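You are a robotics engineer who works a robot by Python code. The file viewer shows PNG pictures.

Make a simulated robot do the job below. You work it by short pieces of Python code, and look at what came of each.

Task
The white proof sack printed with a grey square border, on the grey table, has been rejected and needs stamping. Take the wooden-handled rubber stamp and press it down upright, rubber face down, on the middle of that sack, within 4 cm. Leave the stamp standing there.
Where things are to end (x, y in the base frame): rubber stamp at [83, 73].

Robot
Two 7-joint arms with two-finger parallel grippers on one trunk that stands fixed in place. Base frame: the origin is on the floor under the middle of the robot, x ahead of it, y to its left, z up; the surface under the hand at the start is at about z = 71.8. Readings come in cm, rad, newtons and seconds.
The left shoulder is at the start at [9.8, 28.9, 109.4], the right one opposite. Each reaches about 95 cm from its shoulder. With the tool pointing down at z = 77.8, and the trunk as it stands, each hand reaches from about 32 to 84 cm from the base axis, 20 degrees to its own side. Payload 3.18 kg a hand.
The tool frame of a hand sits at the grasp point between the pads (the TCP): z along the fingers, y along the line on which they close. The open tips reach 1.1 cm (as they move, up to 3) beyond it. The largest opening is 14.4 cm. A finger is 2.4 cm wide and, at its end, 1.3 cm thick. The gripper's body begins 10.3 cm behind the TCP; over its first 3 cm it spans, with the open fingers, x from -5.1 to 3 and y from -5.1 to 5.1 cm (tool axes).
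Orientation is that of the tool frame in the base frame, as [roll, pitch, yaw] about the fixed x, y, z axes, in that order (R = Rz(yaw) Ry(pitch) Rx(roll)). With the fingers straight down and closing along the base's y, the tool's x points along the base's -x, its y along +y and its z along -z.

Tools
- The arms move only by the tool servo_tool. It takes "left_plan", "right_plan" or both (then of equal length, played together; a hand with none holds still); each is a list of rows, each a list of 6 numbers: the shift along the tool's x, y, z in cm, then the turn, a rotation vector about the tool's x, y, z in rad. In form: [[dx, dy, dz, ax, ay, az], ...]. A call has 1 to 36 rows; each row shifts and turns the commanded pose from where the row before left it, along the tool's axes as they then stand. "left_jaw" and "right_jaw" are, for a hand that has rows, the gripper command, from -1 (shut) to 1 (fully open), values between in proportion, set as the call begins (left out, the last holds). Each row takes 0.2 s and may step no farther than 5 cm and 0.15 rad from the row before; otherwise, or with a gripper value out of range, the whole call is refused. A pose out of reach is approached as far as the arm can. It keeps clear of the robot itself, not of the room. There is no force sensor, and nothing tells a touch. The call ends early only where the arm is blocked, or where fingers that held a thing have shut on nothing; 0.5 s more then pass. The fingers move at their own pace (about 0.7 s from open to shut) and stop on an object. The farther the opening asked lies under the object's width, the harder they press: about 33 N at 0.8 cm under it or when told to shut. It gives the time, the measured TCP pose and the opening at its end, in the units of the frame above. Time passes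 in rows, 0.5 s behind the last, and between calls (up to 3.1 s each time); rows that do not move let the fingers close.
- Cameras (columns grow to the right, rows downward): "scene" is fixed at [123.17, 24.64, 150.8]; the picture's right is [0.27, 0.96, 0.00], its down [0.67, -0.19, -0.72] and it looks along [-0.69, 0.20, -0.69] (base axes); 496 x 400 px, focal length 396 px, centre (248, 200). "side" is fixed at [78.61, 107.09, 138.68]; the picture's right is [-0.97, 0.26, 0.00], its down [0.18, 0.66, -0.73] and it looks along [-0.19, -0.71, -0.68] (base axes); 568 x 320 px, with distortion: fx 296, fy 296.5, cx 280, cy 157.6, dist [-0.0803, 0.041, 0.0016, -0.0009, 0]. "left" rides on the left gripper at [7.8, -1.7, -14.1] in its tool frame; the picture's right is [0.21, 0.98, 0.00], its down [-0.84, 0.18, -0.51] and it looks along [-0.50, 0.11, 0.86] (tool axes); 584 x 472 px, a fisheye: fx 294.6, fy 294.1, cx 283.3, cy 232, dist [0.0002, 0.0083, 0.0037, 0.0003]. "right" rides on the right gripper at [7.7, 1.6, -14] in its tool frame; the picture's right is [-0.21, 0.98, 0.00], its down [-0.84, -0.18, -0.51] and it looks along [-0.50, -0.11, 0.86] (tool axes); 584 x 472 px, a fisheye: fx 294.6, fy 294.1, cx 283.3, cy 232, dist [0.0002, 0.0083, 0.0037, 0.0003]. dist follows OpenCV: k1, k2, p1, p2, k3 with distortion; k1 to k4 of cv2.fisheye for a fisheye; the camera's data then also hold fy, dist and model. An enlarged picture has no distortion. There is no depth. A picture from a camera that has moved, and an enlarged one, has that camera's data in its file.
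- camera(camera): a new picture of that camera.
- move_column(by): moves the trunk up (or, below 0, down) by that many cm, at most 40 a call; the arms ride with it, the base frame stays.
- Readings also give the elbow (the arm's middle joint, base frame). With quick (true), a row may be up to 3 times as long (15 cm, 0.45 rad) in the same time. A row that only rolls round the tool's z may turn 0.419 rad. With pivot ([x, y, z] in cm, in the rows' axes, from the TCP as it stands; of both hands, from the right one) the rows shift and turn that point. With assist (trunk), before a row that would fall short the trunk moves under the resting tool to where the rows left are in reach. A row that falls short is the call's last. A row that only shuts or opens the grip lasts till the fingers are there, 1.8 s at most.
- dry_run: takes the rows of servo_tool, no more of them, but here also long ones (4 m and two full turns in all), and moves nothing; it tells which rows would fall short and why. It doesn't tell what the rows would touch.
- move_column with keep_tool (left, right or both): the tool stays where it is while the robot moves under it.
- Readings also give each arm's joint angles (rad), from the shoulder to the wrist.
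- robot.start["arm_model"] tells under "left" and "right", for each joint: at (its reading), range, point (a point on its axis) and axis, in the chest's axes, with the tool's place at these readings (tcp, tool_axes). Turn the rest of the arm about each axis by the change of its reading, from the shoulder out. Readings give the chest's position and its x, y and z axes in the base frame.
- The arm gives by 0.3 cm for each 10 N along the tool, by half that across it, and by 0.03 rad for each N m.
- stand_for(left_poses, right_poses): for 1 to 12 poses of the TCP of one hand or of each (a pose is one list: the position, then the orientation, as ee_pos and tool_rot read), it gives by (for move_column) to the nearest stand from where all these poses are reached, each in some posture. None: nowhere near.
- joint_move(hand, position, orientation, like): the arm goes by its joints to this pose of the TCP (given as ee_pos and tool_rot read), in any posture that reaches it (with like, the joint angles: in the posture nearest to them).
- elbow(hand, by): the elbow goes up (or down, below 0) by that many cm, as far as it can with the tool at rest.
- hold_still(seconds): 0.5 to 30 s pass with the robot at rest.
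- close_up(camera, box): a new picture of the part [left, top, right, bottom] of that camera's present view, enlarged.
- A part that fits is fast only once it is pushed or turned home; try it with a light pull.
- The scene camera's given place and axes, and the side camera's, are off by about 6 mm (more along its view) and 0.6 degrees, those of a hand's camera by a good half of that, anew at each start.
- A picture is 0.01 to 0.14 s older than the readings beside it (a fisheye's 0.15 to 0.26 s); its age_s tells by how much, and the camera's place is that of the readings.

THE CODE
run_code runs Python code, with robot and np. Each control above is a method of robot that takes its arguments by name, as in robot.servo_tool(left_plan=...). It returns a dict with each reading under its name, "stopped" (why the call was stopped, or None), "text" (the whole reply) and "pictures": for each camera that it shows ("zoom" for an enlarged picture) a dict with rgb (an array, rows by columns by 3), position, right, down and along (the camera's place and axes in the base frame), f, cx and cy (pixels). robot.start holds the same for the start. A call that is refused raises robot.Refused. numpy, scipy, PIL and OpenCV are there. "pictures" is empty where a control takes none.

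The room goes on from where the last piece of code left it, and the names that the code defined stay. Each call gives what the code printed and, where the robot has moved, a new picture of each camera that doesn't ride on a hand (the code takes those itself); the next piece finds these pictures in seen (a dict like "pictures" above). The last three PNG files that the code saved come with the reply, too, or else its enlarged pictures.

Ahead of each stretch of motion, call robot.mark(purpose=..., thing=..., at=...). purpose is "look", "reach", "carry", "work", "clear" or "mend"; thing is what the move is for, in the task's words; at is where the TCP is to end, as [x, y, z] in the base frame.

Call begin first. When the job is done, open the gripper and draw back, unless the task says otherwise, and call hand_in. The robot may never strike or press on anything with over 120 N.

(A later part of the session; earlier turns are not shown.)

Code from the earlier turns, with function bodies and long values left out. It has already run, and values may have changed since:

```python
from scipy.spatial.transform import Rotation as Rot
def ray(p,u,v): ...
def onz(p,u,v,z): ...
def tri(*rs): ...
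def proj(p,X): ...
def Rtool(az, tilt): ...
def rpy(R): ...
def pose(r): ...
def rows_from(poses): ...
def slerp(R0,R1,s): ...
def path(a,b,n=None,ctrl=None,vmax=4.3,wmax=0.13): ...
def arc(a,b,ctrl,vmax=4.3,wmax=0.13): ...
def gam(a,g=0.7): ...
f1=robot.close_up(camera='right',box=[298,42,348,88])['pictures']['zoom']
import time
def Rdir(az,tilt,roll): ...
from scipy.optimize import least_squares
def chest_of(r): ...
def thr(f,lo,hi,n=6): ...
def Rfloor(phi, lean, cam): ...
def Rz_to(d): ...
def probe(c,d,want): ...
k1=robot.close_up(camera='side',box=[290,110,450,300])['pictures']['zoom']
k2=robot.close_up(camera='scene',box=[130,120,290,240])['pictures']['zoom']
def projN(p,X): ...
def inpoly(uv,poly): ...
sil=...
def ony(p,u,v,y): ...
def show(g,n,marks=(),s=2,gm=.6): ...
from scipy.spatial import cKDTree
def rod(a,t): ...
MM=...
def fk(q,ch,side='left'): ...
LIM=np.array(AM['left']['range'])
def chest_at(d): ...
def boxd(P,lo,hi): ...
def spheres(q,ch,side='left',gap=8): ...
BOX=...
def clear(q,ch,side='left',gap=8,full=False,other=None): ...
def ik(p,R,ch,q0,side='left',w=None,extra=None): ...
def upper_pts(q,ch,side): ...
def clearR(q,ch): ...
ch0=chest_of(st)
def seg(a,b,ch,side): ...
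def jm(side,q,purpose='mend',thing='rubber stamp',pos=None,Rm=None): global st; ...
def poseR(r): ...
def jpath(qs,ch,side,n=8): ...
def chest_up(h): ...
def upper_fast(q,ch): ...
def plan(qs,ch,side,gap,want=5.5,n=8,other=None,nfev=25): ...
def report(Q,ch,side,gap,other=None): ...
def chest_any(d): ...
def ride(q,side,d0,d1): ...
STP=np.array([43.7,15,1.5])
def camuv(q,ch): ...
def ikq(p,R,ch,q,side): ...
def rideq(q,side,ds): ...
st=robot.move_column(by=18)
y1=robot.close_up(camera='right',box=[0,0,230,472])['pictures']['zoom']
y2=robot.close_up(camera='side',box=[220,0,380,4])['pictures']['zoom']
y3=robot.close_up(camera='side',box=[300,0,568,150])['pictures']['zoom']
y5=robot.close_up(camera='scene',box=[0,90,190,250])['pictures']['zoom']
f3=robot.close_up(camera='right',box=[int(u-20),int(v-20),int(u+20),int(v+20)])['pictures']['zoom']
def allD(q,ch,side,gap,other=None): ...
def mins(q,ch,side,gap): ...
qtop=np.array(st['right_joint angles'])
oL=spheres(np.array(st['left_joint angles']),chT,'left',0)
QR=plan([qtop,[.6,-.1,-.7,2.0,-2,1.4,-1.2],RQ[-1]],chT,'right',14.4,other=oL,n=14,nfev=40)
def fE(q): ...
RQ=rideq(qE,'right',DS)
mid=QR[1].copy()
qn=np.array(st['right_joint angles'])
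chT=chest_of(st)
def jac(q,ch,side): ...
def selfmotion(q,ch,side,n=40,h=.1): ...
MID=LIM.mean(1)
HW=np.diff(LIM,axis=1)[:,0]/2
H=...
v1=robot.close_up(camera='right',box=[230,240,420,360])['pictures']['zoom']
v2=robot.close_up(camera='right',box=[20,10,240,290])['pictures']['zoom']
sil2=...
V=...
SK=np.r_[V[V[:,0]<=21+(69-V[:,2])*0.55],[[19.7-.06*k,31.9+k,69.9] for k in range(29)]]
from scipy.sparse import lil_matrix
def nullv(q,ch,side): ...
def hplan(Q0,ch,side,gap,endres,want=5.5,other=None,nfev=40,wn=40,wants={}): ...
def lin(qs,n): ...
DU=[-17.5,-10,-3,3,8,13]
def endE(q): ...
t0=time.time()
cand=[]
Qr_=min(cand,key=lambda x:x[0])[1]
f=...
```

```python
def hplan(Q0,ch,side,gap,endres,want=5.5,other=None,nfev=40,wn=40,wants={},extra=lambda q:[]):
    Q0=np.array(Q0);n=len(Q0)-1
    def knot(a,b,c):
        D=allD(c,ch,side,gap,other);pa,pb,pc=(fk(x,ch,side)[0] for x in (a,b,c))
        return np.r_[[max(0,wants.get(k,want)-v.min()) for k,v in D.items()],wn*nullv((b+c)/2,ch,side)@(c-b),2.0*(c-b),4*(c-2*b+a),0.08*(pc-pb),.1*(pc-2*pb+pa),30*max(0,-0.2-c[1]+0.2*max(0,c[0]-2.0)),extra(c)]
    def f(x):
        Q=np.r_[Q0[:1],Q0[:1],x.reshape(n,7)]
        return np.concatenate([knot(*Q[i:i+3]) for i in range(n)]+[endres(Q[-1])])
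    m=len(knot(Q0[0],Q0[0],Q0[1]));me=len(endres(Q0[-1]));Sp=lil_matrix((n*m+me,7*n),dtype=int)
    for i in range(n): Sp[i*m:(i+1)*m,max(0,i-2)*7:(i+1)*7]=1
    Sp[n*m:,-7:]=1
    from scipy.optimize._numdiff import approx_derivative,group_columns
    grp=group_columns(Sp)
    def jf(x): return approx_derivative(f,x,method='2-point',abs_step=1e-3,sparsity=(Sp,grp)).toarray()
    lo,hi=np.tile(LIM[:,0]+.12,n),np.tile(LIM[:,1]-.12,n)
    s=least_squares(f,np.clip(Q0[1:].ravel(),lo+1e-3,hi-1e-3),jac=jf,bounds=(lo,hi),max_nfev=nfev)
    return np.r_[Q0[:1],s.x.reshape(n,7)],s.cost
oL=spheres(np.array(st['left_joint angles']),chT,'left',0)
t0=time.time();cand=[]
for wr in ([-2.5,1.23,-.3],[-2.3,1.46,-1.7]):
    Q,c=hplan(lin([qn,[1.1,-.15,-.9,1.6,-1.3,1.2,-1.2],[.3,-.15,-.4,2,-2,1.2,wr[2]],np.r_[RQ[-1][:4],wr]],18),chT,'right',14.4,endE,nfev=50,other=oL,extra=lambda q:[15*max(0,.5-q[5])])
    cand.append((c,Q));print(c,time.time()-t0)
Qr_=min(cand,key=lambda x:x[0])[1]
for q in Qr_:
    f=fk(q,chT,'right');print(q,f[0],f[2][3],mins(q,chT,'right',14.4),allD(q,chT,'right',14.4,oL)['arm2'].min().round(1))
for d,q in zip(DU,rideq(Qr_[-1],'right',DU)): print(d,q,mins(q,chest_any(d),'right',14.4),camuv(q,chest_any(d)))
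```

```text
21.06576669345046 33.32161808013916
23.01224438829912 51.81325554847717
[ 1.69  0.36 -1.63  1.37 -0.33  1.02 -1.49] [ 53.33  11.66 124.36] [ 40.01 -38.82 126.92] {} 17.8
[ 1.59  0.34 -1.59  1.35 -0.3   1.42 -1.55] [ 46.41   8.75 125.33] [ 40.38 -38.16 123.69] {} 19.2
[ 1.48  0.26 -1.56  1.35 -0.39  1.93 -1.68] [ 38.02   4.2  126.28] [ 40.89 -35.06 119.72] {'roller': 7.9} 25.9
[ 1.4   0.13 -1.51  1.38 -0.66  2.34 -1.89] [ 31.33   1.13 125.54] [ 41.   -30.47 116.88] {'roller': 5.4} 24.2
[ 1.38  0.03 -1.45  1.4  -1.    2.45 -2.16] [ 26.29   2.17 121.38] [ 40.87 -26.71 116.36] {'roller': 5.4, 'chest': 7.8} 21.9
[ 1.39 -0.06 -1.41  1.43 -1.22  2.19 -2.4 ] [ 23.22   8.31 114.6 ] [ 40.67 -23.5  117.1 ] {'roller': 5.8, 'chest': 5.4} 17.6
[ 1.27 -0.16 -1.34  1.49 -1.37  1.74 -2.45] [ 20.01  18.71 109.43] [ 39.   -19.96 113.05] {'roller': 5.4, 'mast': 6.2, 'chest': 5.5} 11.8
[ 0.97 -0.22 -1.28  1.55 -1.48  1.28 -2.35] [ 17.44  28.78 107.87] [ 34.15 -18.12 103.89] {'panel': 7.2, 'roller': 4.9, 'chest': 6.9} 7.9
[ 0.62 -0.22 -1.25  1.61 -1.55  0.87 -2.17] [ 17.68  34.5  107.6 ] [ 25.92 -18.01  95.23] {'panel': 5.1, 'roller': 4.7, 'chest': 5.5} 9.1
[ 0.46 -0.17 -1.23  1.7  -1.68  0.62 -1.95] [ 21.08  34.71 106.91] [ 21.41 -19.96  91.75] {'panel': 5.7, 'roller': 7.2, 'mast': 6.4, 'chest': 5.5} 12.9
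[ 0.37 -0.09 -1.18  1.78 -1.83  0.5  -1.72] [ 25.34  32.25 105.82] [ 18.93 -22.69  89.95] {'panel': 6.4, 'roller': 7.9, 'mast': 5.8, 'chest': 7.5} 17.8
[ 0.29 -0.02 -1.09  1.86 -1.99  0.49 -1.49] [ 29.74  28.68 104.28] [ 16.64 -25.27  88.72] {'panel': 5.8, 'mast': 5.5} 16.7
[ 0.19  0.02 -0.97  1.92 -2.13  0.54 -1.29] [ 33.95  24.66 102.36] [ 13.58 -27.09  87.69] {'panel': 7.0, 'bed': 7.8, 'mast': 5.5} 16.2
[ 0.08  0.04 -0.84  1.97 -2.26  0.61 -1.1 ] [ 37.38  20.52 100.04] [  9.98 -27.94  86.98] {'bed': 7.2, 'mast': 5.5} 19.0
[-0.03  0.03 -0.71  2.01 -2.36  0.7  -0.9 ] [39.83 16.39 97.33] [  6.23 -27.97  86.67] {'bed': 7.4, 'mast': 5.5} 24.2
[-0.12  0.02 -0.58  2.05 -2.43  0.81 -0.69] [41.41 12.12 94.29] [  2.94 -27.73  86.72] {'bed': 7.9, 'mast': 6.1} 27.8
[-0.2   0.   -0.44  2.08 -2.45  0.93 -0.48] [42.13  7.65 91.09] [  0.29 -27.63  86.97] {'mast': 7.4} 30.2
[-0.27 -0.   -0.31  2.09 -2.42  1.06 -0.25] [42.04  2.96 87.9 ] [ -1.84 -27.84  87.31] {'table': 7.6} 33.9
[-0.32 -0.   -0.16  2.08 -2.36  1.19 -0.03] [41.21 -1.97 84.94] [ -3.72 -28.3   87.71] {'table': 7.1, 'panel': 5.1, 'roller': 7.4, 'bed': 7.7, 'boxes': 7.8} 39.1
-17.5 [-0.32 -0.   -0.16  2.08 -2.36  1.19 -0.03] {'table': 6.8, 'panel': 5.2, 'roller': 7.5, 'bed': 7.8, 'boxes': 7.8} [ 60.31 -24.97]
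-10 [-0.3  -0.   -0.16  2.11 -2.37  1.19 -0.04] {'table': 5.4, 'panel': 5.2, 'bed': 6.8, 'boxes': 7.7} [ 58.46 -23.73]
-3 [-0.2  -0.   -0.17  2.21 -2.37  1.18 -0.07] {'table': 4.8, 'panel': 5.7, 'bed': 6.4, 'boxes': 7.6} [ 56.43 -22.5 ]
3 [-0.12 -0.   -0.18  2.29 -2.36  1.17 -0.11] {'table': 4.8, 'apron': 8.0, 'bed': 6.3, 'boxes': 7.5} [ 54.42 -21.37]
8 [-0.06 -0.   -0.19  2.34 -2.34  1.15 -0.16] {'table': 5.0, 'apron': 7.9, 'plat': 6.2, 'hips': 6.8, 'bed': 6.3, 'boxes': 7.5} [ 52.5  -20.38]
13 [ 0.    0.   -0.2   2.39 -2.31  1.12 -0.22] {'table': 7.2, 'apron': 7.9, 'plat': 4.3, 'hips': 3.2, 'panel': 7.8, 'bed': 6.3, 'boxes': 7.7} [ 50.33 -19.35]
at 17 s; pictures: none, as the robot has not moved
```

```python
BOX['lsh']=([-6,21,112],[16,33,134])
def hplan(Q0,ch,side,gap,endres,want=5.5,other=None,nfev=40,wn=40,wants={},extra=lambda q:[],hold=()):
    Q0=np.array(Q0);n=len(Q0)-1
    def knot(i,a,b,c):
        D=allD(c,ch,side,gap,other);A,B,C=(fk(x,ch,side) for x in (a,b,c));pa,pb,pc=A[0],B[0],C[0]
        if i in hold: h=np.r_[3*(pc-pb),80*Rot.from_matrix(B[1].T@C[1]).as_rotvec()]
        else: h=np.r_[wn*nullv((b+c)/2,ch,side)@(c-b),np.zeros(5)]
        sm=0 if (i in hold)!=(i-1 in hold) else 1
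        return np.r_[[max(0,wants.get(k,want)-v.min()) for k,v in D.items()],h,2.0*(c-b),4*sm*(c-2*b+a),0.08*(pc-pb),.1*sm*(pc-2*pb+pa),30*max(0,-0.2-c[1]+0.2*max(0,c[0]-2.0)),extra(c)]
    def f(x):
        Q=np.r_[Q0[:1],Q0[:1],x.reshape(n,7)]
        return np.concatenate([knot(i,*Q[i:i+3]) for i in range(n)]+[endres(Q[-1])])
    m=len(knot(0,Q0[0],Q0[0],Q0[1]));me=len(endres(Q0[-1]));Sp=lil_matrix((n*m+me,7*n),dtype=int)
    for i in range(n): Sp[i*m:(i+1)*m,max(0,i-2)*7:(i+1)*7]=1
    Sp[n*m:,-7:]=1
    from scipy.optimize._numdiff import approx_derivative,group_columns
    grp=group_columns(Sp)
    def jf(x): return approx_derivative(f,x,method='2-point',abs_step=1e-3,sparsity=(Sp,grp)).toarray()
    lo,hi=np.tile(LIM[:,0]+.12,n),np.tile(LIM[:,1]-.12,n)
    s=least_squares(f,np.clip(Q0[1:].ravel(),lo+1e-3,hi-1e-3),jac=jf,bounds=(lo,hi),max_nfev=nfev)
    return np.r_[Q0[:1],s.x.reshape(n,7)],s.cost
t0=time.time();cand=[]
for hold in ((3,4,5,6),(6,7,8,9)):
    Q,c=hplan(lin([qn,[1.4,-.15,-1.4,1.6,-.7,1.0,-1.4],[.6,-.18,-.7,1.9,-1.7,1.1,-1],np.r_[RQ[-1][:4],-2.4,1.2,-.3]],18),chT,'right',14.4,endE,nfev=60,other=oL,extra=lambda q:[15*max(0,.5-q[5])],hold=hold)
    cand.append((c,Q,hold));print(c,time.time()-t0)
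    for i,q in enumerate(Q):
        f=fk(q,chT,'right');print('*' if i-1 in hold else ' ',q,f[0],f[2][3],mins(q,chT,'right',14.4),allD(q,chT,'right',14.4,oL)['arm2'].min().round(1))
```

```text
9.064123886782014 28.218067407608032
  [ 1.69  0.36 -1.63  1.37 -0.33  1.02 -1.49] [ 53.33  11.66 124.36] [ 40.01 -38.82 126.92] {} 17.8
  [ 1.75  0.3  -1.63  1.33 -0.4   1.08 -1.54] [ 51.77  13.43 125.6 ] [ 40.22 -36.79 129.1 ] {} 16.6
  [ 1.85  0.21 -1.65  1.28 -0.5   1.16 -1.62] [ 49.57  16.01 127.35] [ 40.01 -33.52 132.7 ] {} 13.6
  [ 1.97  0.1  -1.66  1.21 -0.61  1.24 -1.71] [ 47.16  18.85 129.21] [ 38.87 -29.51 136.99] {} 11.3
* [ 1.82  0.1  -1.42  1.2  -0.94  1.33 -1.57] [ 47.17  18.86 129.22] [ 40.37 -29.33 132.51] {} 11.3
* [ 1.68  0.06 -1.17  1.2  -1.27  1.46 -1.49] [ 47.17  18.86 129.22] [ 41.25 -28.02 128.03] {} 11.3
* [ 1.54 -0.02 -0.94  1.2  -1.59  1.63 -1.46] [ 47.17  18.87 129.22] [ 41.43 -25.64 123.87] {} 11.3
* [ 1.43 -0.12 -0.71  1.2  -1.91  1.84 -1.49] [ 47.17  18.87 129.23] [ 40.9  -22.4  120.41] {} 11.3
  [ 1.34 -0.17 -0.67  1.25 -1.92  1.76 -1.36] [ 45.8   20.99 128.7 ] [ 40.21 -20.92 117.27] {'roller': 7.8} 9.3
  [ 1.16 -0.2  -0.6   1.33 -1.9   1.67 -1.23] [ 44.86  21.94 127.08] [ 38.42 -19.85 111.36] {'roller': 5.0} 7.8
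  [ 0.8  -0.22 -0.48  1.47 -1.83  1.55 -1.1 ] [ 45.09  19.7  122.42] [ 32.01 -19.45 100.4 ] {'panel': 4.8, 'roller': 5.1, 'chest': 7.2} 9.4
  [ 0.55 -0.2  -0.41  1.6  -1.83  1.47 -0.99] [ 45.38  16.67 117.53] [ 25.7  -20.34  94.27] {'panel': 6.3, 'roller': 6.6, 'mast': 7.9, 'chest': 6.6} 13.4
  [ 0.36 -0.18 -0.37  1.72 -1.85  1.4  -0.88] [ 45.26  14.1  113.07] [ 20.07 -21.35  90.73] {'panel': 7.2, 'mast': 7.7, 'chest': 7.7} 17.0
  [ 0.21 -0.15 -0.34  1.81 -1.9   1.34 -0.77] [ 44.9   11.75 108.88] [ 15.13 -22.49  88.64] {'mast': 6.9} 21.1
  [ 0.08 -0.12 -0.31  1.89 -1.95  1.3  -0.67] [ 44.34   9.46 104.8 ] [ 10.72 -23.69  87.46] {'mast': 7.7} 25.4
  [-0.03 -0.09 -0.28  1.96 -2.01  1.27 -0.57] [ 43.58   7.13 100.78] [  6.72 -24.87  86.9 ] {} 30.2
  [-0.13 -0.06 -0.24  2.01 -2.07  1.25 -0.48] [42.62  4.73 96.8 ] [  3.05 -26.    86.81] {'panel': 7.8} 32.5
  [-0.23 -0.03 -0.2   2.05 -2.12  1.24 -0.4 ] [41.41  2.22 92.88] [ -0.32 -27.06  87.08] {'panel': 6.8} 35.0
  [-0.31 -0.01 -0.16  2.08 -2.17  1.23 -0.33] [39.95 -0.36 89.07] [ -3.43 -28.01  87.64] {'panel': 5.2, 'roller': 7.5, 'bed': 8.0, 'boxes': 7.7} 37.9
7.889736382332871 50.36205291748047
  [ 1.69  0.36 -1.63  1.37 -0.33  1.02 -1.49] [ 53.33  11.66 124.36] [ 40.01 -38.82 126.92] {} 17.8
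  [ 1.69  0.34 -1.62  1.38 -0.35  1.04 -1.51] [ 51.64  12.66 124.43] [ 40.18 -38.09 127.16] {} 16.8
  [ 1.71  0.31 -1.62  1.39 -0.38  1.06 -1.55] [ 49.17  14.11 124.54] [ 40.41 -36.92 127.61] {} 15.1
  [ 1.72  0.27 -1.61  1.4  -0.41  1.08 -1.61] [ 46.35  15.76 124.67] [ 40.64 -35.4  128.25] {} 13.0
  [ 1.74  0.22 -1.6   1.41 -0.45  1.11 -1.67] [ 43.4   17.48 124.8 ] [ 40.8  -33.59 129.05] {} 11.4
  [ 1.77  0.16 -1.59  1.41 -0.5   1.13 -1.73] [ 40.43  19.24 124.92] [ 40.84 -31.55 130.01] {} 10.8
  [ 1.8   0.1  -1.58  1.41 -0.55  1.15 -1.8 ] [ 37.46  20.99 125.02] [ 40.71 -29.32 131.08] {} 10.0
* [ 1.63  0.08 -1.35  1.41 -0.88  1.24 -1.64] [ 37.46  20.99 125.02] [ 41.49 -28.74 125.78] {} 10.0
* [ 1.47  0.02 -1.13  1.41 -1.2   1.38 -1.53] [ 37.46  21.   125.02] [ 41.43 -26.94 120.51] {'roller': 6.6} 10.0
* [ 1.31 -0.07 -0.9   1.41 -1.54  1.58 -1.48] [ 37.46  21.   125.02] [ 40.43 -23.83 115.6 ] {'roller': 5.2} 10.0
* [ 1.17 -0.2  -0.68  1.41 -1.89  1.83 -1.51] [ 37.44  20.98 125.01] [ 38.42 -19.56 111.58] {'roller': 5.8} 10.0
  [ 0.7  -0.21 -0.54  1.58 -1.81  1.65 -1.36] [ 37.88  18.86 119.96] [ 29.65 -19.69  97.78] {'panel': 5.3, 'roller': 5.3, 'chest': 6.7} 12.2
  [ 0.39 -0.2  -0.46  1.72 -1.81  1.53 -1.23] [ 38.57  16.04 115.5 ] [ 20.96 -20.26  91.44] {'panel': 7.9, 'mast': 7.2, 'chest': 7.2} 16.1
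  [ 0.18 -0.18 -0.39  1.84 -1.84  1.45 -1.11] [ 39.07  13.2  111.37] [ 14.22 -21.3   88.63] {'mast': 5.5} 19.9
  [ 0.04 -0.14 -0.34  1.93 -1.88  1.39 -1.  ] [ 39.32  10.51 107.43] [  9.17 -22.59  87.42] {'mast': 6.6} 23.6
  [-0.07 -0.11 -0.29  1.99 -1.93  1.36 -0.89] [ 39.35   7.98 103.61] [  5.29 -23.96  86.97] {'mast': 7.7} 27.9
  [-0.16 -0.08 -0.25  2.03 -1.97  1.34 -0.8 ] [39.15  5.58 99.87] [  2.21 -25.3   86.92] {} 32.5
  [-0.23 -0.05 -0.2   2.05 -2.01  1.33 -0.71] [38.74  3.23 96.16] [ -0.36 -26.57  87.11] {'panel': 7.2} 36.3
  [-0.29 -0.02 -0.16  2.06 -2.04  1.33 -0.63] [38.08  0.86 92.46] [ -2.64 -27.78  87.47] {'panel': 5.3, 'roller': 7.5, 'boxes': 7.8} 38.3
at 17 s; pictures: none, as the robot has not moved
```

```python
from scipy.interpolate import CubicSpline
def qof(side): return np.array(st[side+'_joint angles'])
def to_poses(Q,ch,side,vmax=3.5,wmax=.12,qmax=.16):
    Q=np.array(Q);L=np.r_[0,np.cumsum(np.linalg.norm(np.diff(Q,axis=0),axis=1))];cs=CubicSpline(L/L[-1],Q,bc_type='natural')
    for m in range(2,37):
        t=np.linspace(0,1,m+1);s=0.35*t+0.65*(3*t**2-2*t**3);qs=cs(s)
        ps=[fk(q,ch,side)[:2] for q in qs];rw=np.array(rows_from(ps))
        if np.linalg.norm(rw[:,:3],axis=1).max()<=vmax and np.linalg.norm(rw[:,3:],axis=1).max()<=wmax and np.abs(np.diff(qs,axis=0)).max()<=qmax: break
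    return ps
def sim(ps,q,ch,side,gap,other=None):
    m={};qs=[q]
    for a,b in zip(ps[:-1],ps[1:]):
        for s in (.25,.5,.75,1): q=ikq(a[0]+s*(b[0]-a[0]),slerp(a[1],b[1],s),ch,q,side)
        qs.append(q)
        for k,v in allD(q,ch,side,gap,other).items(): m[k]=min(m.get(k,99),round(float(v.min()),1))
    if side=='left': m.pop('lsh',None)
    return np.array(qs),{k:v for k,v in m.items() if v<9}
def go(side,ps,purpose='mend',**kw):
    global st
    rw=rows_from(ps);d=robot.dry_run(**{side+'_plan':rw})['text']
    if 'every row' not in d: print('NOT RUN:',d);return False
    robot.mark(purpose=purpose,thing='rubber stamp',at=ps[-1][0].round(1).tolist())
    st=robot.servo_tool(**{side+'_plan':rw},**kw);brief();return not st['stopped']
def brief():
    print('t',st['t'],'stopped',st['stopped'],'chest',st['chest position'],st['chest axes'][0],st['trunk travel left (down, up)'])
    for s in ('left','right'): print('  ',s,st[s+'_ee_pos'],st[s+'_tool_rot'],'gap',st[s+'_finger_gap'],'q',st[s+'_joint angles'],'elbow',st[s+'_elbow'])
QP=cand[0][1]
ps=to_poses(QP[:4],chT,'right');qs,m=sim(ps,qof('right'),chT,'right',14.4,oL);print(len(ps),qs[-1],m)
if go('right',ps):
    st=robot.elbow(hand='right',by=120.4-st['right_elbow'][2]);brief();print(QP[7])
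```

```text
9 [ 1.97  0.1  -1.67  1.21 -0.61  1.24 -1.71] {}
t 19.4 stopped None chest [3.09, -0.02, 123.17] [1.0, 0.0, -0.0063] [-31.0, 5.9]
   left [72.38, 38.76, 104.3] [3.132, 0.788, 3.002] gap 0.01 q [-0.81, 2.478, 0.337, 1.698, 1.283, -0.305, 1.271] elbow [28.51, 50.21, 141.1]
   right [47.43, 18.9, 129.36] [2.719, -1.021, 2.492] gap 14.37 q [1.977, 0.101, -1.67, 1.197, -0.599, 1.246, -1.723] elbow [38.62, -29.98, 136.99]
t 21.4 stopped None chest [3.11, -0.04, 123.19] [1.0, 0.0, -0.0065] [-31.0, 5.9]
   left [72.39, 38.75, 104.28] [3.132, 0.788, 3.002] gap 0.01 q [-0.81, 2.478, 0.337, 1.698, 1.283, -0.305, 1.272] elbow [28.51, 50.21, 141.1]
   right [47.39, 18.96, 129.46] [2.72, -1.02, 2.496] gap 14.41 q [1.461, -0.098, -0.757, 1.194, -1.831, 1.787, -1.487] elbow [41.14, -23.38, 121.05]
[ 1.43 -0.12 -0.71  1.2  -1.91  1.84 -1.49]
at 21 s; pictures: scene, side
```

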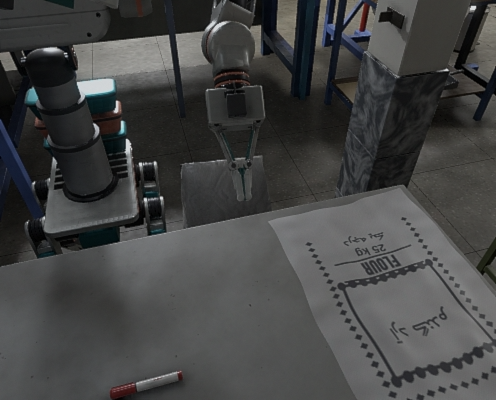

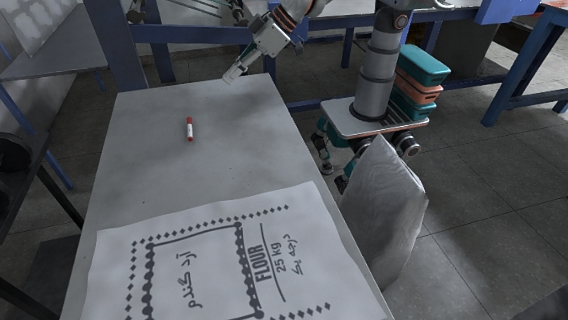

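```python
chT=chest_of(st);t0=time.time()
Q0=QP[7:].copy();Q0[0]=qof('right')
QR2,c=hplan(lin(Q0,14),chT,'right',14.4,endE,nfev=30,other=oL,extra=lambda q:[15*max(0,.5-q[5])])
psR=to_poses(QR2,chT,'right');qs,m=sim(psR,qof('right'),chT,'right',14.4,oL);print(len(psR),qs[-1],qs[:,1].min(),m)
print(robot.dry_run(right_plan=rows_from(psR))['text'])
for d,q in zip(DU,rideq(qs[-1],'right',DU)): print(d,q,fk(q,chest_any(d),'right')[0],mins(q,chest_any(d),'right',14.4),camuv(q,chest_any(d)))
qRend=qs[-1]
LSH=BOX.pop('lsh')
Rf=Rot.from_euler('z',4.3,degrees=True).as_matrix()@Rfloor(27,3,1)
qF,e=ik(np.array([43.6,15.6,3.6]),Rf,chest_at(13),np.array([1.39,.21,-2.33,.71,.83,.22,-.1]),w=[0,0,3,0,0,0,0]);print(qF,e,mins(qF,chest_at(13),'left',8))
def cart(q,ch,dp,side='left',n=12):
    p,R,_,_=fk(q,ch,side)
    for s in np.linspace(0,1,n+1)[1:]: q=ikq(p+s*np.array(dp),R,ch,q,side)
    return q
q=cart(qF,chest_at(13),[0,0,3.5]);print('pre',q,mins(q,chest_at(13),'left',8))
ds=list(np.linspace(13,0,14));qq=rideq(q,'left',ds)
for d,q in list(zip(ds,qq))[1::3]: print(d,q,fk(q,chest_any(d))[2][5],mins(q,chest_any(d),'left',8))
q=cart(qq[-1],chest_at(0),[-3.5,0,3.5]);print('adj',q,mins(q,chest_at(0),'left',8))
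ds=list(np.linspace(0,-17.5,13));qq=rideq(q,'left',ds)
for d,q in list(zip(ds,qq))[::3]: print(d,q,fk(q,chest_any(d))[2][5],mins(q,chest_any(d),'left',8))
qLT=qq[-1]
```

```text
27 [-0.31  0.01 -0.17  2.07 -1.85  1.17 -0.45] -0.21838860338168548 {'panel': 4.7, 'roller': 2.8, 'bed': 7.2, 'boxes': 8.5, 'mast': 8.2, 'chest': 6.7}
every row is in reach
-17.5 [-0.31  0.01 -0.17  2.07 -1.85  1.17 -0.45] [39.5  -0.31 95.29] {'panel': 5.1, 'roller': 7.5, 'bed': 7.3} [79.06 16.41]
-10 [-0.29  0.01 -0.18  2.1  -1.85  1.17 -0.46] [39.5  -0.31 87.79] {'panel': 5.1, 'bed': 6.4} [77.56 12.98]
-3 [-0.18  0.02 -0.18  2.21 -1.86  1.18 -0.49] [39.5  -0.31 80.79] {'table': 4.9, 'panel': 5.5, 'bed': 5.9} [75.93 10.  ]
3 [-0.1   0.02 -0.19  2.29 -1.86  1.18 -0.54] [39.5  -0.31 74.79] {'table': 4.8, 'apron': 7.8, 'bed': 5.8} [74.32  7.61]
8 [-0.04  0.02 -0.2   2.34 -1.85  1.19 -0.6 ] [39.5  -0.31 69.79] {'table': 4.8, 'apron': 7.8, 'plat': 7.6, 'hips': 6.8, 'bed': 5.7} [72.8   5.73]
13 [ 0.02  0.03 -0.21  2.39 -1.84  1.2  -0.67] [39.5  -0.31 64.79] {'table': 6.6, 'apron': 7.8, 'plat': 4.4, 'hips': 3.2, 'panel': 7.4, 'bed': 5.5} [71.07  3.94]
[ 1.37  0.23 -2.33  0.74  1.03  0.18 -0.27] 5.371477848756738e-14 {'table': 6.4, 'apron': 6.9, 'sack': 3.2}
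pre [ 1.31  0.43 -1.92  1.02  0.98 -0.09 -0.46] {'sack': 1.1}
12.0 [ 1.31  0.41 -1.98  1.    1.02 -0.06 -0.45] [41.58 26.88 30.43] {'table': 7.5, 'sack': 2.0}
9.0 [ 1.31  0.33 -2.21  0.93  1.11  0.05 -0.39] [41.58 26.88 33.43] {'table': 4.9, 'apron': 7.5, 'sack': 3.8}
6.0 [ 1.28  0.24 -2.44  0.85  1.12  0.17 -0.25] [41.58 26.88 36.43] {'table': 4.3, 'apron': 7.3, 'sack': 5.6}
3.0 [ 1.21  0.15 -2.62  0.75  1.09  0.28 -0.08] [41.58 26.88 39.43] {'table': 5.4, 'apron': 7.9, 'sack': 6.6}
0.0 [ 1.11  0.08 -2.77  0.64  1.03  0.37  0.1 ] [41.58 26.88 42.43] {'table': 7.5, 'sack': 6.7}
adj [ 1.06  0.4  -2.15  1.04  1.14 -0.04 -0.42] {'knee': 4.7, 'sack': 3.6}
0.0 [ 1.06  0.4  -2.15  1.04  1.14 -0.04 -0.42] [38.08 26.88 45.93] {'knee': 4.7, 'sack': 3.6}
-4.375 [ 1.05  0.23 -2.53  0.93  1.21  0.18 -0.24] [38.08 26.88 50.31] {'table': 7.9, 'knee': 4.8, 'sack': 5.3}
-8.75 [ 0.93  0.11 -2.78  0.79  1.14  0.33  0.02] [38.08 26.88 54.68] {'table': 7.9, 'plat': 7.9, 'knee': 5.5, 'sack': 6.0}
-13.125 [ 0.82  0.04 -2.91  0.67  1.07  0.42  0.18] [38.08 26.88 59.06] {'table': 7.5, 'plat': 7.8, 'knee': 5.8, 'sack': 6.4}
-17.5 [ 0.82  0.04 -2.91  0.67  1.07  0.42  0.18] [38.08 26.88 63.43] {'table': 6.0, 'apron': 7.0, 'plat': 7.8, 'knee': 6.1, 'sack': 6.7}
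at 21 s; pictures: scene, side
```

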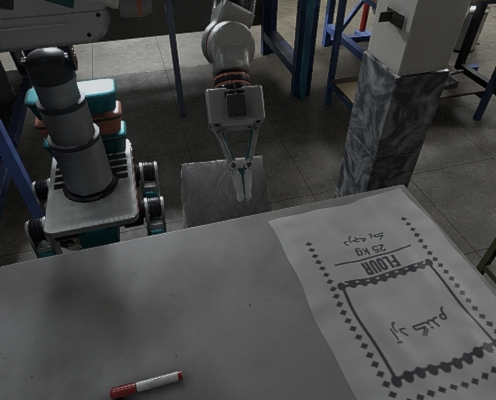

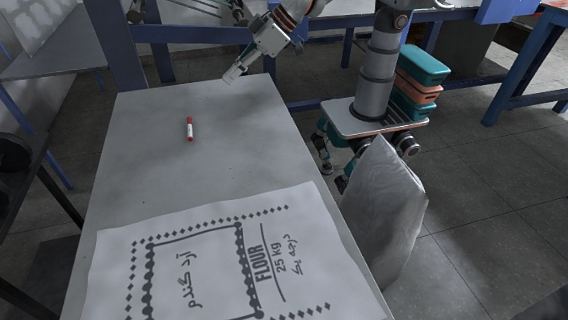

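```python
BOX['lsh']=LSH
def endE2(q):
    r=endE(q);r[-2:]*=12;return r
Q0=lin(qs,20);Q0[:,4]+=np.linspace(0,-.6,21)
QR2,c=hplan(Q0,chT,'right',14.4,endE2,nfev=30,other=oL,extra=lambda q:[15*max(0,.5-q[5]),60*max(0,q[1]+.215)*np.exp(-((q[0]-.95)/.3)**4)])
psR=to_poses(QR2,chT,'right');qs,m=sim(psR,qof('right'),chT,'right',14.4,oL);print(len(psR),qs[-1],qs[:,1].min(),m)
print(robot.dry_run(right_plan=rows_from(psR))['text'])
for q in qs[::2]: print(q,fk(q,chT,'right')[0],fk(q,chT,'right')[2][3],mins(q,chT,'right',14.4))
BOX.pop('lsh')
for d,q in zip(DU,rideq(qs[-1],'right',DU)): print(d,q,fk(q,chest_any(d),'right')[0],mins(q,chest_any(d),'right',14.4),camuv(q,chest_any(d)))
```

```text
37 [-0.27  0.04 -0.2   2.05 -2.44  1.39 -0.73] -0.2143321696900452 {'table': 5.9, 'panel': 4.9, 'roller': 3.4, 'bed': 6.3, 'mast': 8.3, 'chest': 6.7}
every row is in reach
[ 1.46 -0.1  -0.76  1.19 -1.83  1.79 -1.49] [ 47.37  18.84 129.5 ] [ 41.15 -23.2  121.24] {}
[ 1.48 -0.13 -0.69  1.18 -1.8   1.76 -1.47] [ 46.6   19.41 133.8 ] [ 41.04 -22.32 122.24] {}
[ 1.48 -0.16 -0.6   1.17 -1.75  1.72 -1.47] [ 45.94  19.43 138.5 ] [ 40.85 -21.36 122.15] {}
[ 1.41 -0.19 -0.49  1.18 -1.69  1.66 -1.48] [ 45.84  18.37 141.57] [ 40.55 -20.63 119.86] {}
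[ 1.28 -0.2  -0.41  1.25 -1.63  1.61 -1.51] [ 46.46  16.3  142.04] [ 39.83 -20.37 115.64] {'roller': 6.7}
[ 1.12 -0.21 -0.34  1.33 -1.58  1.56 -1.53] [ 47.49  13.65 140.43] [ 38.23 -20.31 110.33] {'roller': 3.6}
[ 0.94 -0.21 -0.28  1.43 -1.54  1.51 -1.56] [ 48.62  10.7  137.38] [ 35.41 -20.3  104.65] {'panel': 5.4, 'roller': 4.1}
[ 0.76 -0.21 -0.23  1.55 -1.53  1.44 -1.59] [ 49.46   7.64 133.4 ] [ 31.54 -20.7   99.32] {'panel': 5.4, 'roller': 4.8, 'chest': 7.1}
[ 0.58 -0.19 -0.2   1.69 -1.56  1.36 -1.63] [ 49.93   5.12 128.89] [ 26.93 -21.45  94.83] {'panel': 5.6, 'roller': 5.7, 'chest': 6.7}
[ 0.42 -0.15 -0.18  1.83 -1.64  1.27 -1.66] [ 50.26   3.42 123.91] [ 22.2  -22.86  91.44] {'panel': 5.1, 'roller': 6.6, 'chest': 7.7}
[ 0.28 -0.09 -0.19  1.95 -1.77  1.17 -1.66] [ 50.47   2.39 118.47] [ 17.83 -24.94  89.15] {'panel': 5.3, 'roller': 6.1}
[ 0.16 -0.04 -0.21  2.04 -1.93  1.09 -1.59] [ 50.34   1.72 112.8 ] [ 13.71 -26.82  87.72] {'panel': 5.1, 'roller': 5.1}
[ 0.04 -0.01 -0.23  2.1  -2.09  1.05 -1.47] [ 49.48   1.18 107.21] [  9.49 -27.72  86.92] {'panel': 4.9, 'roller': 5.3}
[-0.05  0.01 -0.24  2.13 -2.22  1.08 -1.32] [ 48.02   0.67 101.39] [  6.07 -28.6   86.65] {'panel': 5.3, 'roller': 5.3, 'bed': 7.4}
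[-0.13  0.02 -0.23  2.14 -2.32  1.14 -1.16] [45.98  0.38 96.12] [  3.24 -28.95  86.68] {'panel': 5.2, 'roller': 5.9, 'bed': 7.1}
[-0.18  0.03 -0.22  2.13 -2.38  1.22 -1.02] [43.72  0.09 91.57] [  1.22 -29.26  86.84] {'panel': 5.2, 'roller': 6.1, 'bed': 6.7}
[-0.22  0.03 -0.21  2.1  -2.41  1.29 -0.9 ] [41.5  -0.07 87.91] [ -0.18 -29.46  87.02] {'panel': 5.3, 'roller': 6.5, 'bed': 6.5}
[-0.25  0.04 -0.21  2.07 -2.43  1.35 -0.8 ] [39.5  -0.13 84.9 ] [ -1.22 -29.58  87.19] {'table': 6.6, 'panel': 5.2, 'roller': 7.2, 'bed': 6.4}
[-0.27  0.04 -0.2   2.05 -2.44  1.39 -0.73] [37.93 -0.18 82.77] [ -1.95 -29.65  87.33] {'table': 5.9, 'panel': 5.1, 'roller': 7.8, 'bed': 6.3}
-17.5 [-0.27  0.04 -0.2   2.05 -2.44  1.39 -0.73] [38.19 -0.03 82.84] {'table': 5.8, 'panel': 5.3, 'roller': 7.9, 'bed': 6.5} [42.72  6.51]
-10 [-0.25  0.04 -0.2   2.08 -2.45  1.39 -0.73] [38.19 -0.03 75.34] {'table': 4.2, 'apron': 7.2, 'panel': 5.3, 'bed': 5.8} [41.4   5.39]
-3 [-0.15  0.04 -0.21  2.18 -2.46  1.39 -0.75] [38.19 -0.03 68.34] {'table': 6.7, 'apron': 7.2, 'panel': 5.7, 'bed': 5.4} [39.96  4.21]
3 [-0.06  0.04 -0.22  2.27 -2.47  1.37 -0.79] [38.19 -0.03 62.34] {'table': 5.1, 'apron': 7.4, 'bed': 5.4} [38.53  3.08]
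8 [-0.    0.04 -0.22  2.33 -2.47  1.35 -0.82] [38.19 -0.03 57.34] {'table': 5.3, 'plat': 4.7, 'hips': 6.2, 'bed': 5.4} [37.17  2.05]
13 [ 0.06  0.04 -0.23  2.38 -2.46  1.33 -0.87] [38.19 -0.03 52.34] {'table': 7.7, 'plat': 3.6, 'hips': 3.1, 'panel': 6.9, 'bed': 5.4} [35.61  0.91]
at 21 s; pictures: scene, side
```

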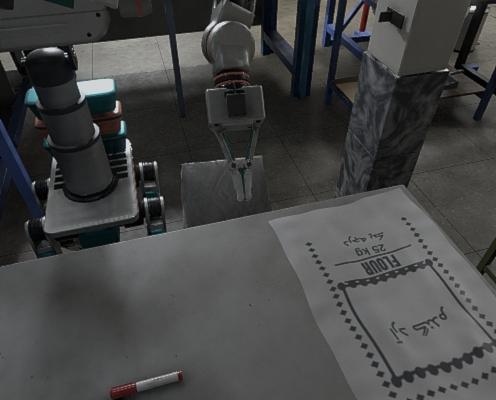

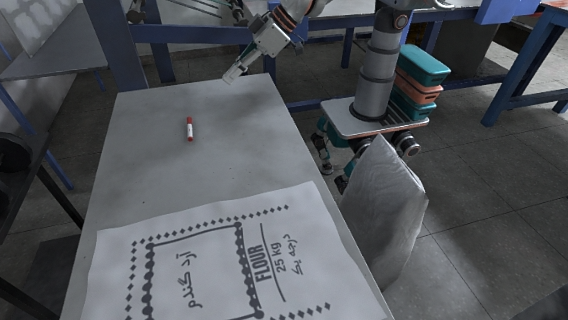

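```python
rw=np.array(rows_from(psR));print(np.linalg.norm(rw[:,:3],axis=1).max(),np.linalg.norm(rw[:,3:],axis=1).max())
go('right',psR,right_jaw=-0.7)
print(mins(qof('right'),chest_of(st),'right',2.2))
for d,q in zip(DU,rideq(qof('right'),'right',DU)): print(d,q,mins(q,chest_any(d),'right',2.2))
r1=robot.camera(camera='right')['pictures']['right'];show(r1,'a')
```

```text
3.053140919216265 0.11820189962338178
t 29.2 stopped None chest [3.1, -0.03, 123.18] [1.0, 0.0, -0.0064] [-31.0, 5.9]
   left [72.39, 38.77, 104.27] [3.132, 0.788, 3.002] gap 0.01 q [-0.812, 2.478, 0.337, 1.698, 1.281, -0.305, 1.272] elbow [28.51, 50.21, 141.1]
   right [37.89, -0.27, 82.59] [-1.999, -0.666, -0.031] gap 2.16 q [-0.267, 0.087, -0.234, 2.054, -2.407, 1.333, -0.681] elbow [-1.49, -31.4, 87.32]
{'panel': 4.7, 'roller': 7.7, 'bed': 4.7}
-17.5 [-0.27  0.09 -0.23  2.05 -2.41  1.33 -0.68] {'panel': 4.9, 'roller': 7.8, 'bed': 4.8}
-10 [-0.24  0.09 -0.23  2.08 -2.41  1.33 -0.68] {'table': 7.8, 'panel': 4.9, 'bed': 4.7}
-3 [-0.14  0.09 -0.24  2.19 -2.44  1.33 -0.7 ] {'table': 6.8, 'panel': 5.3, 'bed': 4.2}
3 [-0.06  0.09 -0.24  2.27 -2.45  1.31 -0.73] {'table': 5.2, 'bed': 4.2}
8 [ 0.    0.09 -0.25  2.33 -2.45  1.29 -0.77] {'table': 5.4, 'plat': 4.5, 'hips': 7.0, 'bed': 4.2}
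13 [ 0.06  0.09 -0.25  2.38 -2.44  1.27 -0.82] {'table': 7.8, 'plat': 3.4, 'hips': 3.2, 'panel': 6.6, 'bed': 4.2}
at 29 s; pictures: scene, side, a.png
```

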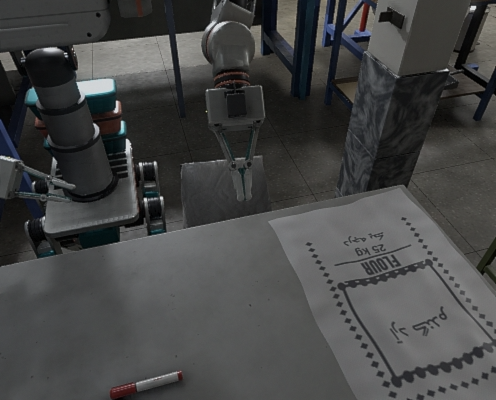

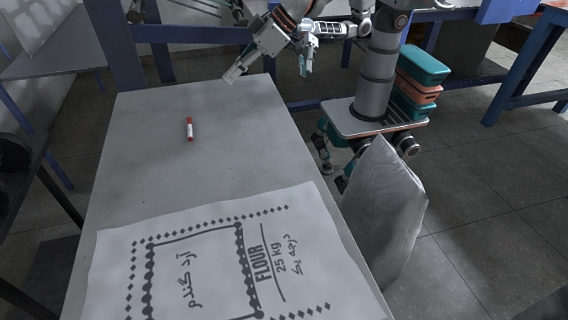

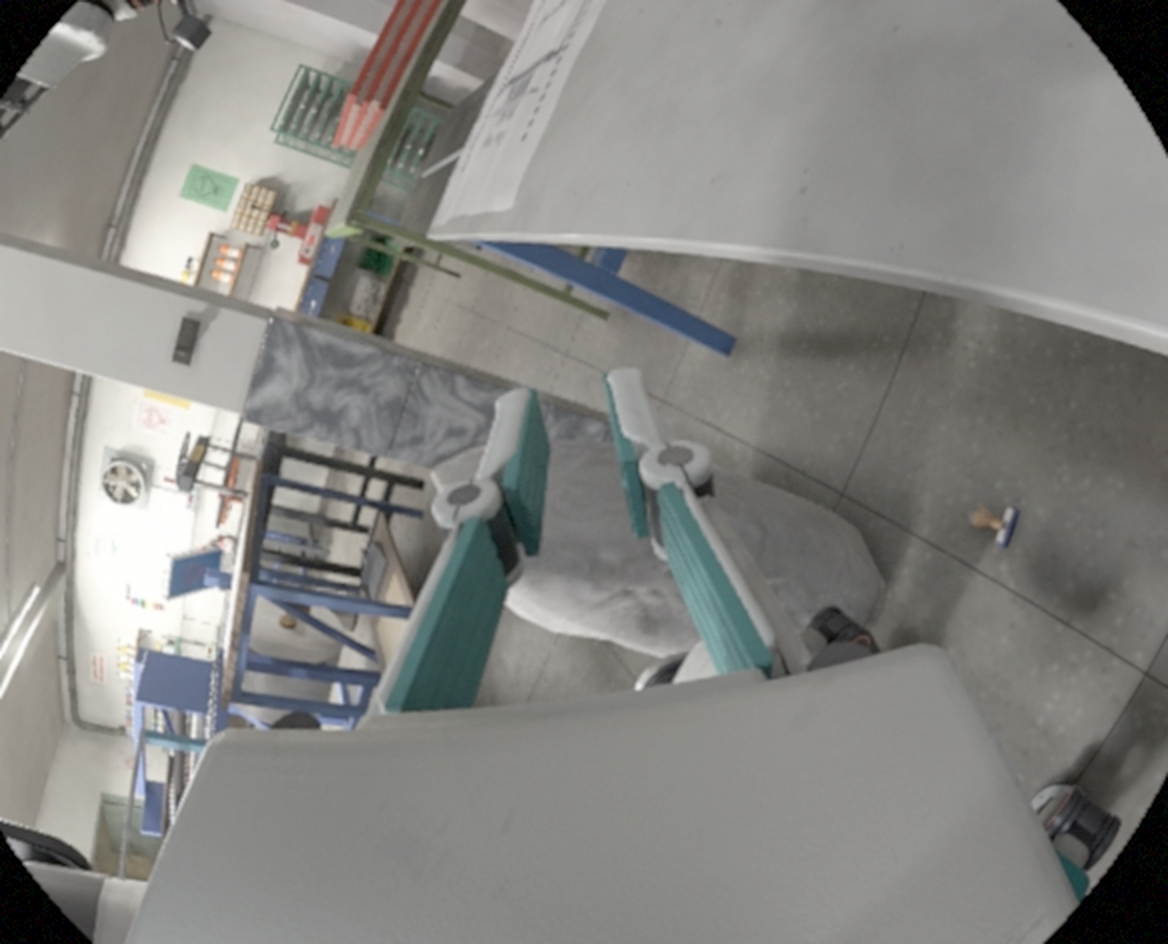

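```python
def lineline(pA,a0,a1,pB,pts_):
    o,d1=ray(pA,*a0);_,d2=ray(pA,*a1);nn=np.cross(d1,d2);out=[]
    for uv in pts_:
        oo,dd=ray(pB,*uv);out.append((oo+dd*((o-oo)@nn)/(dd@nn)).round(1))
    return out
print('bed rail bottom',lineline(y2,(310,142),(545,121.5),y1,[(0,68.5),(41,122.5)]))
for y in (-39,-41,-43): print(y,[ony(y2,450,v,y) for v in (83,91,128)])
print('bed top end',lineline(y2,(60,0),(117,90),y1,[(216/2,503/2),(254/2,544/2)]))
e1=robot.close_up(camera='side',box=[285,0,405,68])['pictures']['zoom'];show(e1,'a')
u,v=proj(r1,STP);f4=robot.close_up(camera='right',box=[int(u-25),int(v-25),int(u+25),int(v+25)])['pictures']['zoom'];show(f4,'b',s=1)
show(f3,'c',s=1)
```

```text
bed rail bottom [array([ 14.8, -42. ,  82.2]), array([ 21.4, -41.8,  82.4])]
-39 [array([  2.8, -39. ,  89.9]), array([  2.6, -39. ,  88.8]), array([  1.7, -39. ,  83.4])]
-41 [array([  1.8, -41. ,  89.3]), array([  1.6, -41. ,  88.1]), array([  0.6, -41. ,  82.7])]
-43 [array([  0.7, -43. ,  88.6]), array([  0.5, -43. ,  87.4]), array([ -0.4, -43. ,  81.9])]
bed top end [array([ 44.8, -54.2,  79.5]), array([ 50.6, -40.1,  89.5])]
at 29 s; pictures: a.png, b.png, c.png
```

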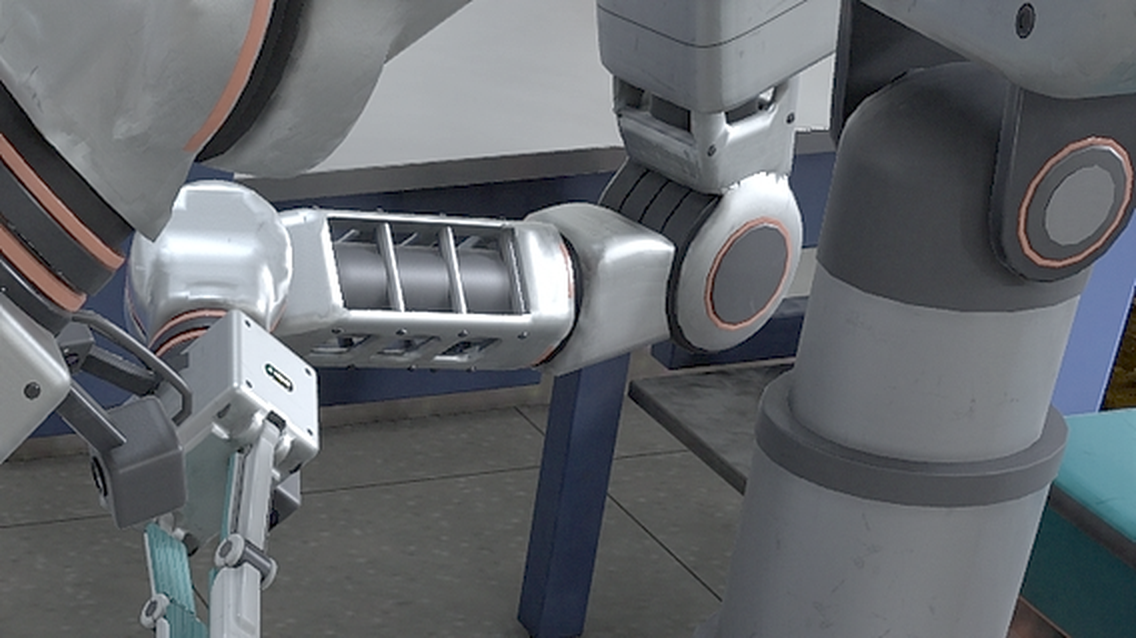

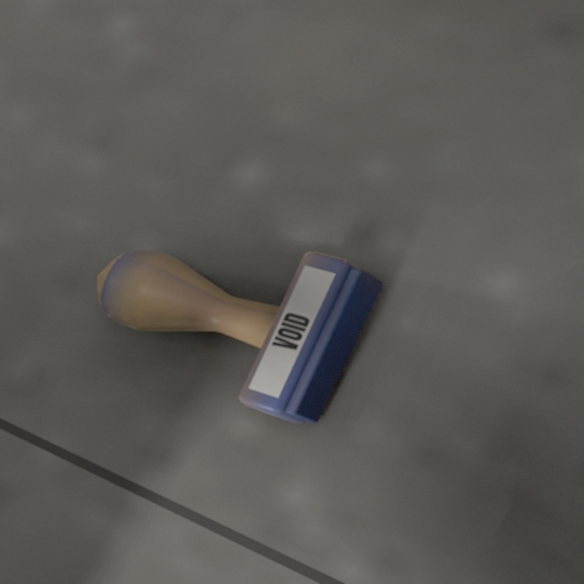

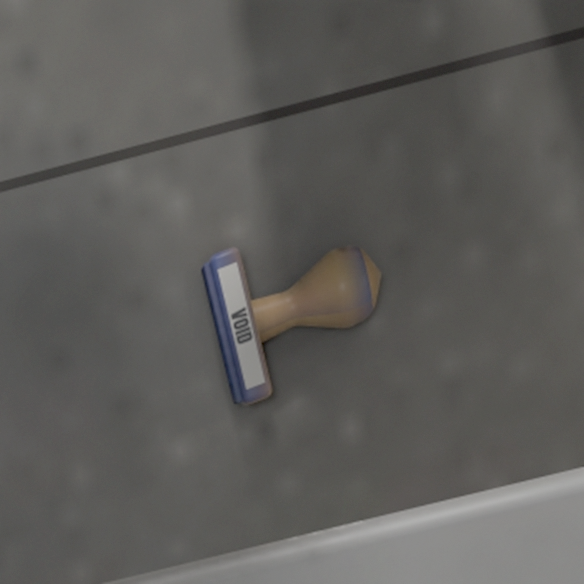

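```python
BOX['bed']=([-70,-130,80],[47,-40.5,90]);BOX['rail']=([-70,-130,0],[47,-43,80])
print('label corners',tri(ray(f1,208,241),ray(f3,217,267),ray(f4,278,397)),tri(ray(f1,259,383),ray(f3,265,384),ray(f4,305,266)))
def Rfl(phi,lean=3): return Rot.from_euler('z',4.3,degrees=True).as_matrix()@Rfloor(phi,lean,1)
def wmove(q,ch,w1,R1,side='left',n=16):
    p,R,pt,_=fk(q,ch,side);w0=p-25.1*R[:,2];out=[q]
    for s in np.linspace(0,1,n+1)[1:]:
        Rs=slerp(R,R1,s);out.append(ikq(w0+s*(np.array(w1)-w0)+25.1*Rs[:,2],Rs,ch,out[-1],side))
    return out
for q3 in (-2.33,-2.2):
  qF,e=ik(np.array([43.6,15.6,3.6]),Rfl(27),chest_at(13),np.array([1.39,.21,q3,.71,.83,.22,-.1]),w=[0,0,3,0,0,0,0]);print('F',qF,fk(qF,chest_at(13))[2][5],mins(qF,chest_at(13),'left',8))
  for phi,lean in ((50,3),(45,15)):
    q=wmove(qF,chest_at(13),[41.6,27,27.5],Rfl(phi,lean))[-1];print(' pre',phi,lean,q,fk(q,chest_at(13))[0],mins(q,chest_at(13),'left',8))
    ds=list(np.linspace(13,0,14));qq=rideq(q,'left',ds)
    for d,q in list(zip(ds,qq))[5::4]: print('  ',d,q,mins(q,chest_any(d),'left',8))
    q=cart(qq[-1],chest_at(0),[-3.5,0,4.5]);print('   adj',q,mins(q,chest_at(0),'left',8))
    ds=list(np.linspace(0,-17.5,13));qq=rideq(q,'left',ds)
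    for d,q in list(zip(ds,qq))[6::6]: print('  ',d,q,mins(q,chest_any(d),'left',8))
```

```text
label corners (array([40.63, 13.9 , -1.78]), [0.47, 0.27, 0.74]) (array([45.77, 15.34, -1.87]), [0.62, 0.29, 0.9])
F [ 1.37  0.23 -2.33  0.74  1.03  0.18 -0.27] [41.58 26.88 25.93] {'table': 6.4, 'apron': 6.9, 'sack': 3.2}
 pre 50 3 [ 1.43  0.28 -2.36  0.88  0.86  0.61 -0.33] [43.88  7.89 11.39] {'table': 4.9, 'apron': 5.3, 'sack': 4.3}
   8.0 [ 1.29  0.2  -2.45  0.74  0.82  0.69 -0.2 ] {'table': 5.1, 'apron': 7.8, 'sack': 4.9}
   4.0 [ 1.14  0.13 -2.53  0.58  0.78  0.77 -0.08] {'table': 7.6, 'sack': 4.8}
   0.0 [ 0.93  0.03 -2.65  0.27  0.7   0.91  0.1 ] {'sack': 2.8}
   adj [ 1.14  0.29 -2.42  0.98  0.9   0.58 -0.28] {'table': 7.7, 'plat': 7.2, 'knee': 4.8, 'sack': 4.6}
   -8.75 [ 0.86  0.15 -2.59  0.71  0.82  0.75 -0.04] {'plat': 7.2, 'knee': 5.9, 'sack': 6.1}
   -17.5 [ 0.74  0.1  -2.65  0.56  0.79  0.82  0.05] {'table': 6.4, 'apron': 6.5, 'plat': 7.2, 'knee': 7.9}
 pre 45 15 [ 1.34  0.34 -2.09  0.88  0.91  0.45 -0.64] [47.51  9.65 10.36] {'table': 7.5, 'apron': 7.7, 'sack': 2.1}
   8.0 [ 1.23  0.26 -2.22  0.74  0.87  0.53 -0.49] {'table': 6.8, 'sack': 3.5}
   4.0 [ 1.11  0.18 -2.33  0.58  0.83  0.61 -0.35] {'sack': 3.9}
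   0.0 [ 0.91  0.05 -2.48  0.27  0.74  0.76 -0.12] {'sack': 2.6}
   adj [ 1.04  0.37 -2.15  0.98  0.98  0.4  -0.59] {'knee': 6.4, 'sack': 3.4}
   -8.75 [ 0.82  0.21 -2.39  0.71  0.89  0.57 -0.31] {'knee': 7.8, 'sack': 5.9}
   -17.5 [ 0.71  0.14 -2.48  0.56  0.85  0.65 -0.19] {'table': 6.4, 'apron': 5.0}
F [ 1.34  0.26 -2.2   0.74  0.71  0.14 -0.05] [41.58 26.88 25.93] {'table': 7.4, 'apron': 7.8, 'sack': 2.2}
 pre 50 3 [ 1.36  0.33 -2.15  0.88  0.58  0.52 -0.18] [43.88  7.89 11.39] {'table': 6.9, 'apron': 7.2, 'sack': 2.6}
   8.0 [ 1.23  0.25 -2.24  0.74  0.56  0.62 -0.09] {'table': 6.6, 'sack': 3.7}
   4.0 [ 1.11  0.18 -2.32  0.58  0.53  0.71  0.  ] {'sack': 3.9}
   0.0 [ 0.91  0.06 -2.43  0.27  0.46  0.89  0.14] {'sack': 2.5}
   adj [ 1.07  0.35 -2.22  0.98  0.64  0.49 -0.12] {'plat': 7.2, 'knee': 4.8, 'sack': 3.7}
   -8.75 [ 0.82  0.21 -2.39  0.71  0.59  0.68  0.05] {'plat': 7.2, 'knee': 5.9, 'sack': 5.8}
   -17.5 [ 0.71  0.15 -2.45  0.56  0.56  0.76  0.13] {'table': 6.4, 'apron': 6.5, 'plat': 7.2, 'knee': 7.9}
 pre 45 15 [ 1.26  0.38 -1.86  0.88  0.56  0.37 -0.43] [47.51  9.65 10.36] {'sack': 0.2}
   8.0 [ 1.15  0.3  -1.98  0.74  0.55  0.46 -0.33] {'sack': 1.9}
   4.0 [ 1.05  0.22 -2.08  0.58  0.53  0.55 -0.23] {'sack': 2.6}
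   0.0 [ 0.89  0.07 -2.22  0.27  0.46  0.73 -0.07] {'sack': 2.2}
   adj [ 0.96  0.41 -1.94  0.98  0.63  0.31 -0.36] {'knee': 6.4, 'sack': 2.3}
   -8.75 [ 0.76  0.25 -2.17  0.71  0.6   0.5  -0.17] {'knee': 7.8, 'sack': 5.4}
   -17.5 [ 0.67  0.18 -2.25  0.56  0.57  0.59 -0.09] {'table': 6.4, 'apron': 5.0}
at 29 s; pictures: none, as the robot has not moved
```

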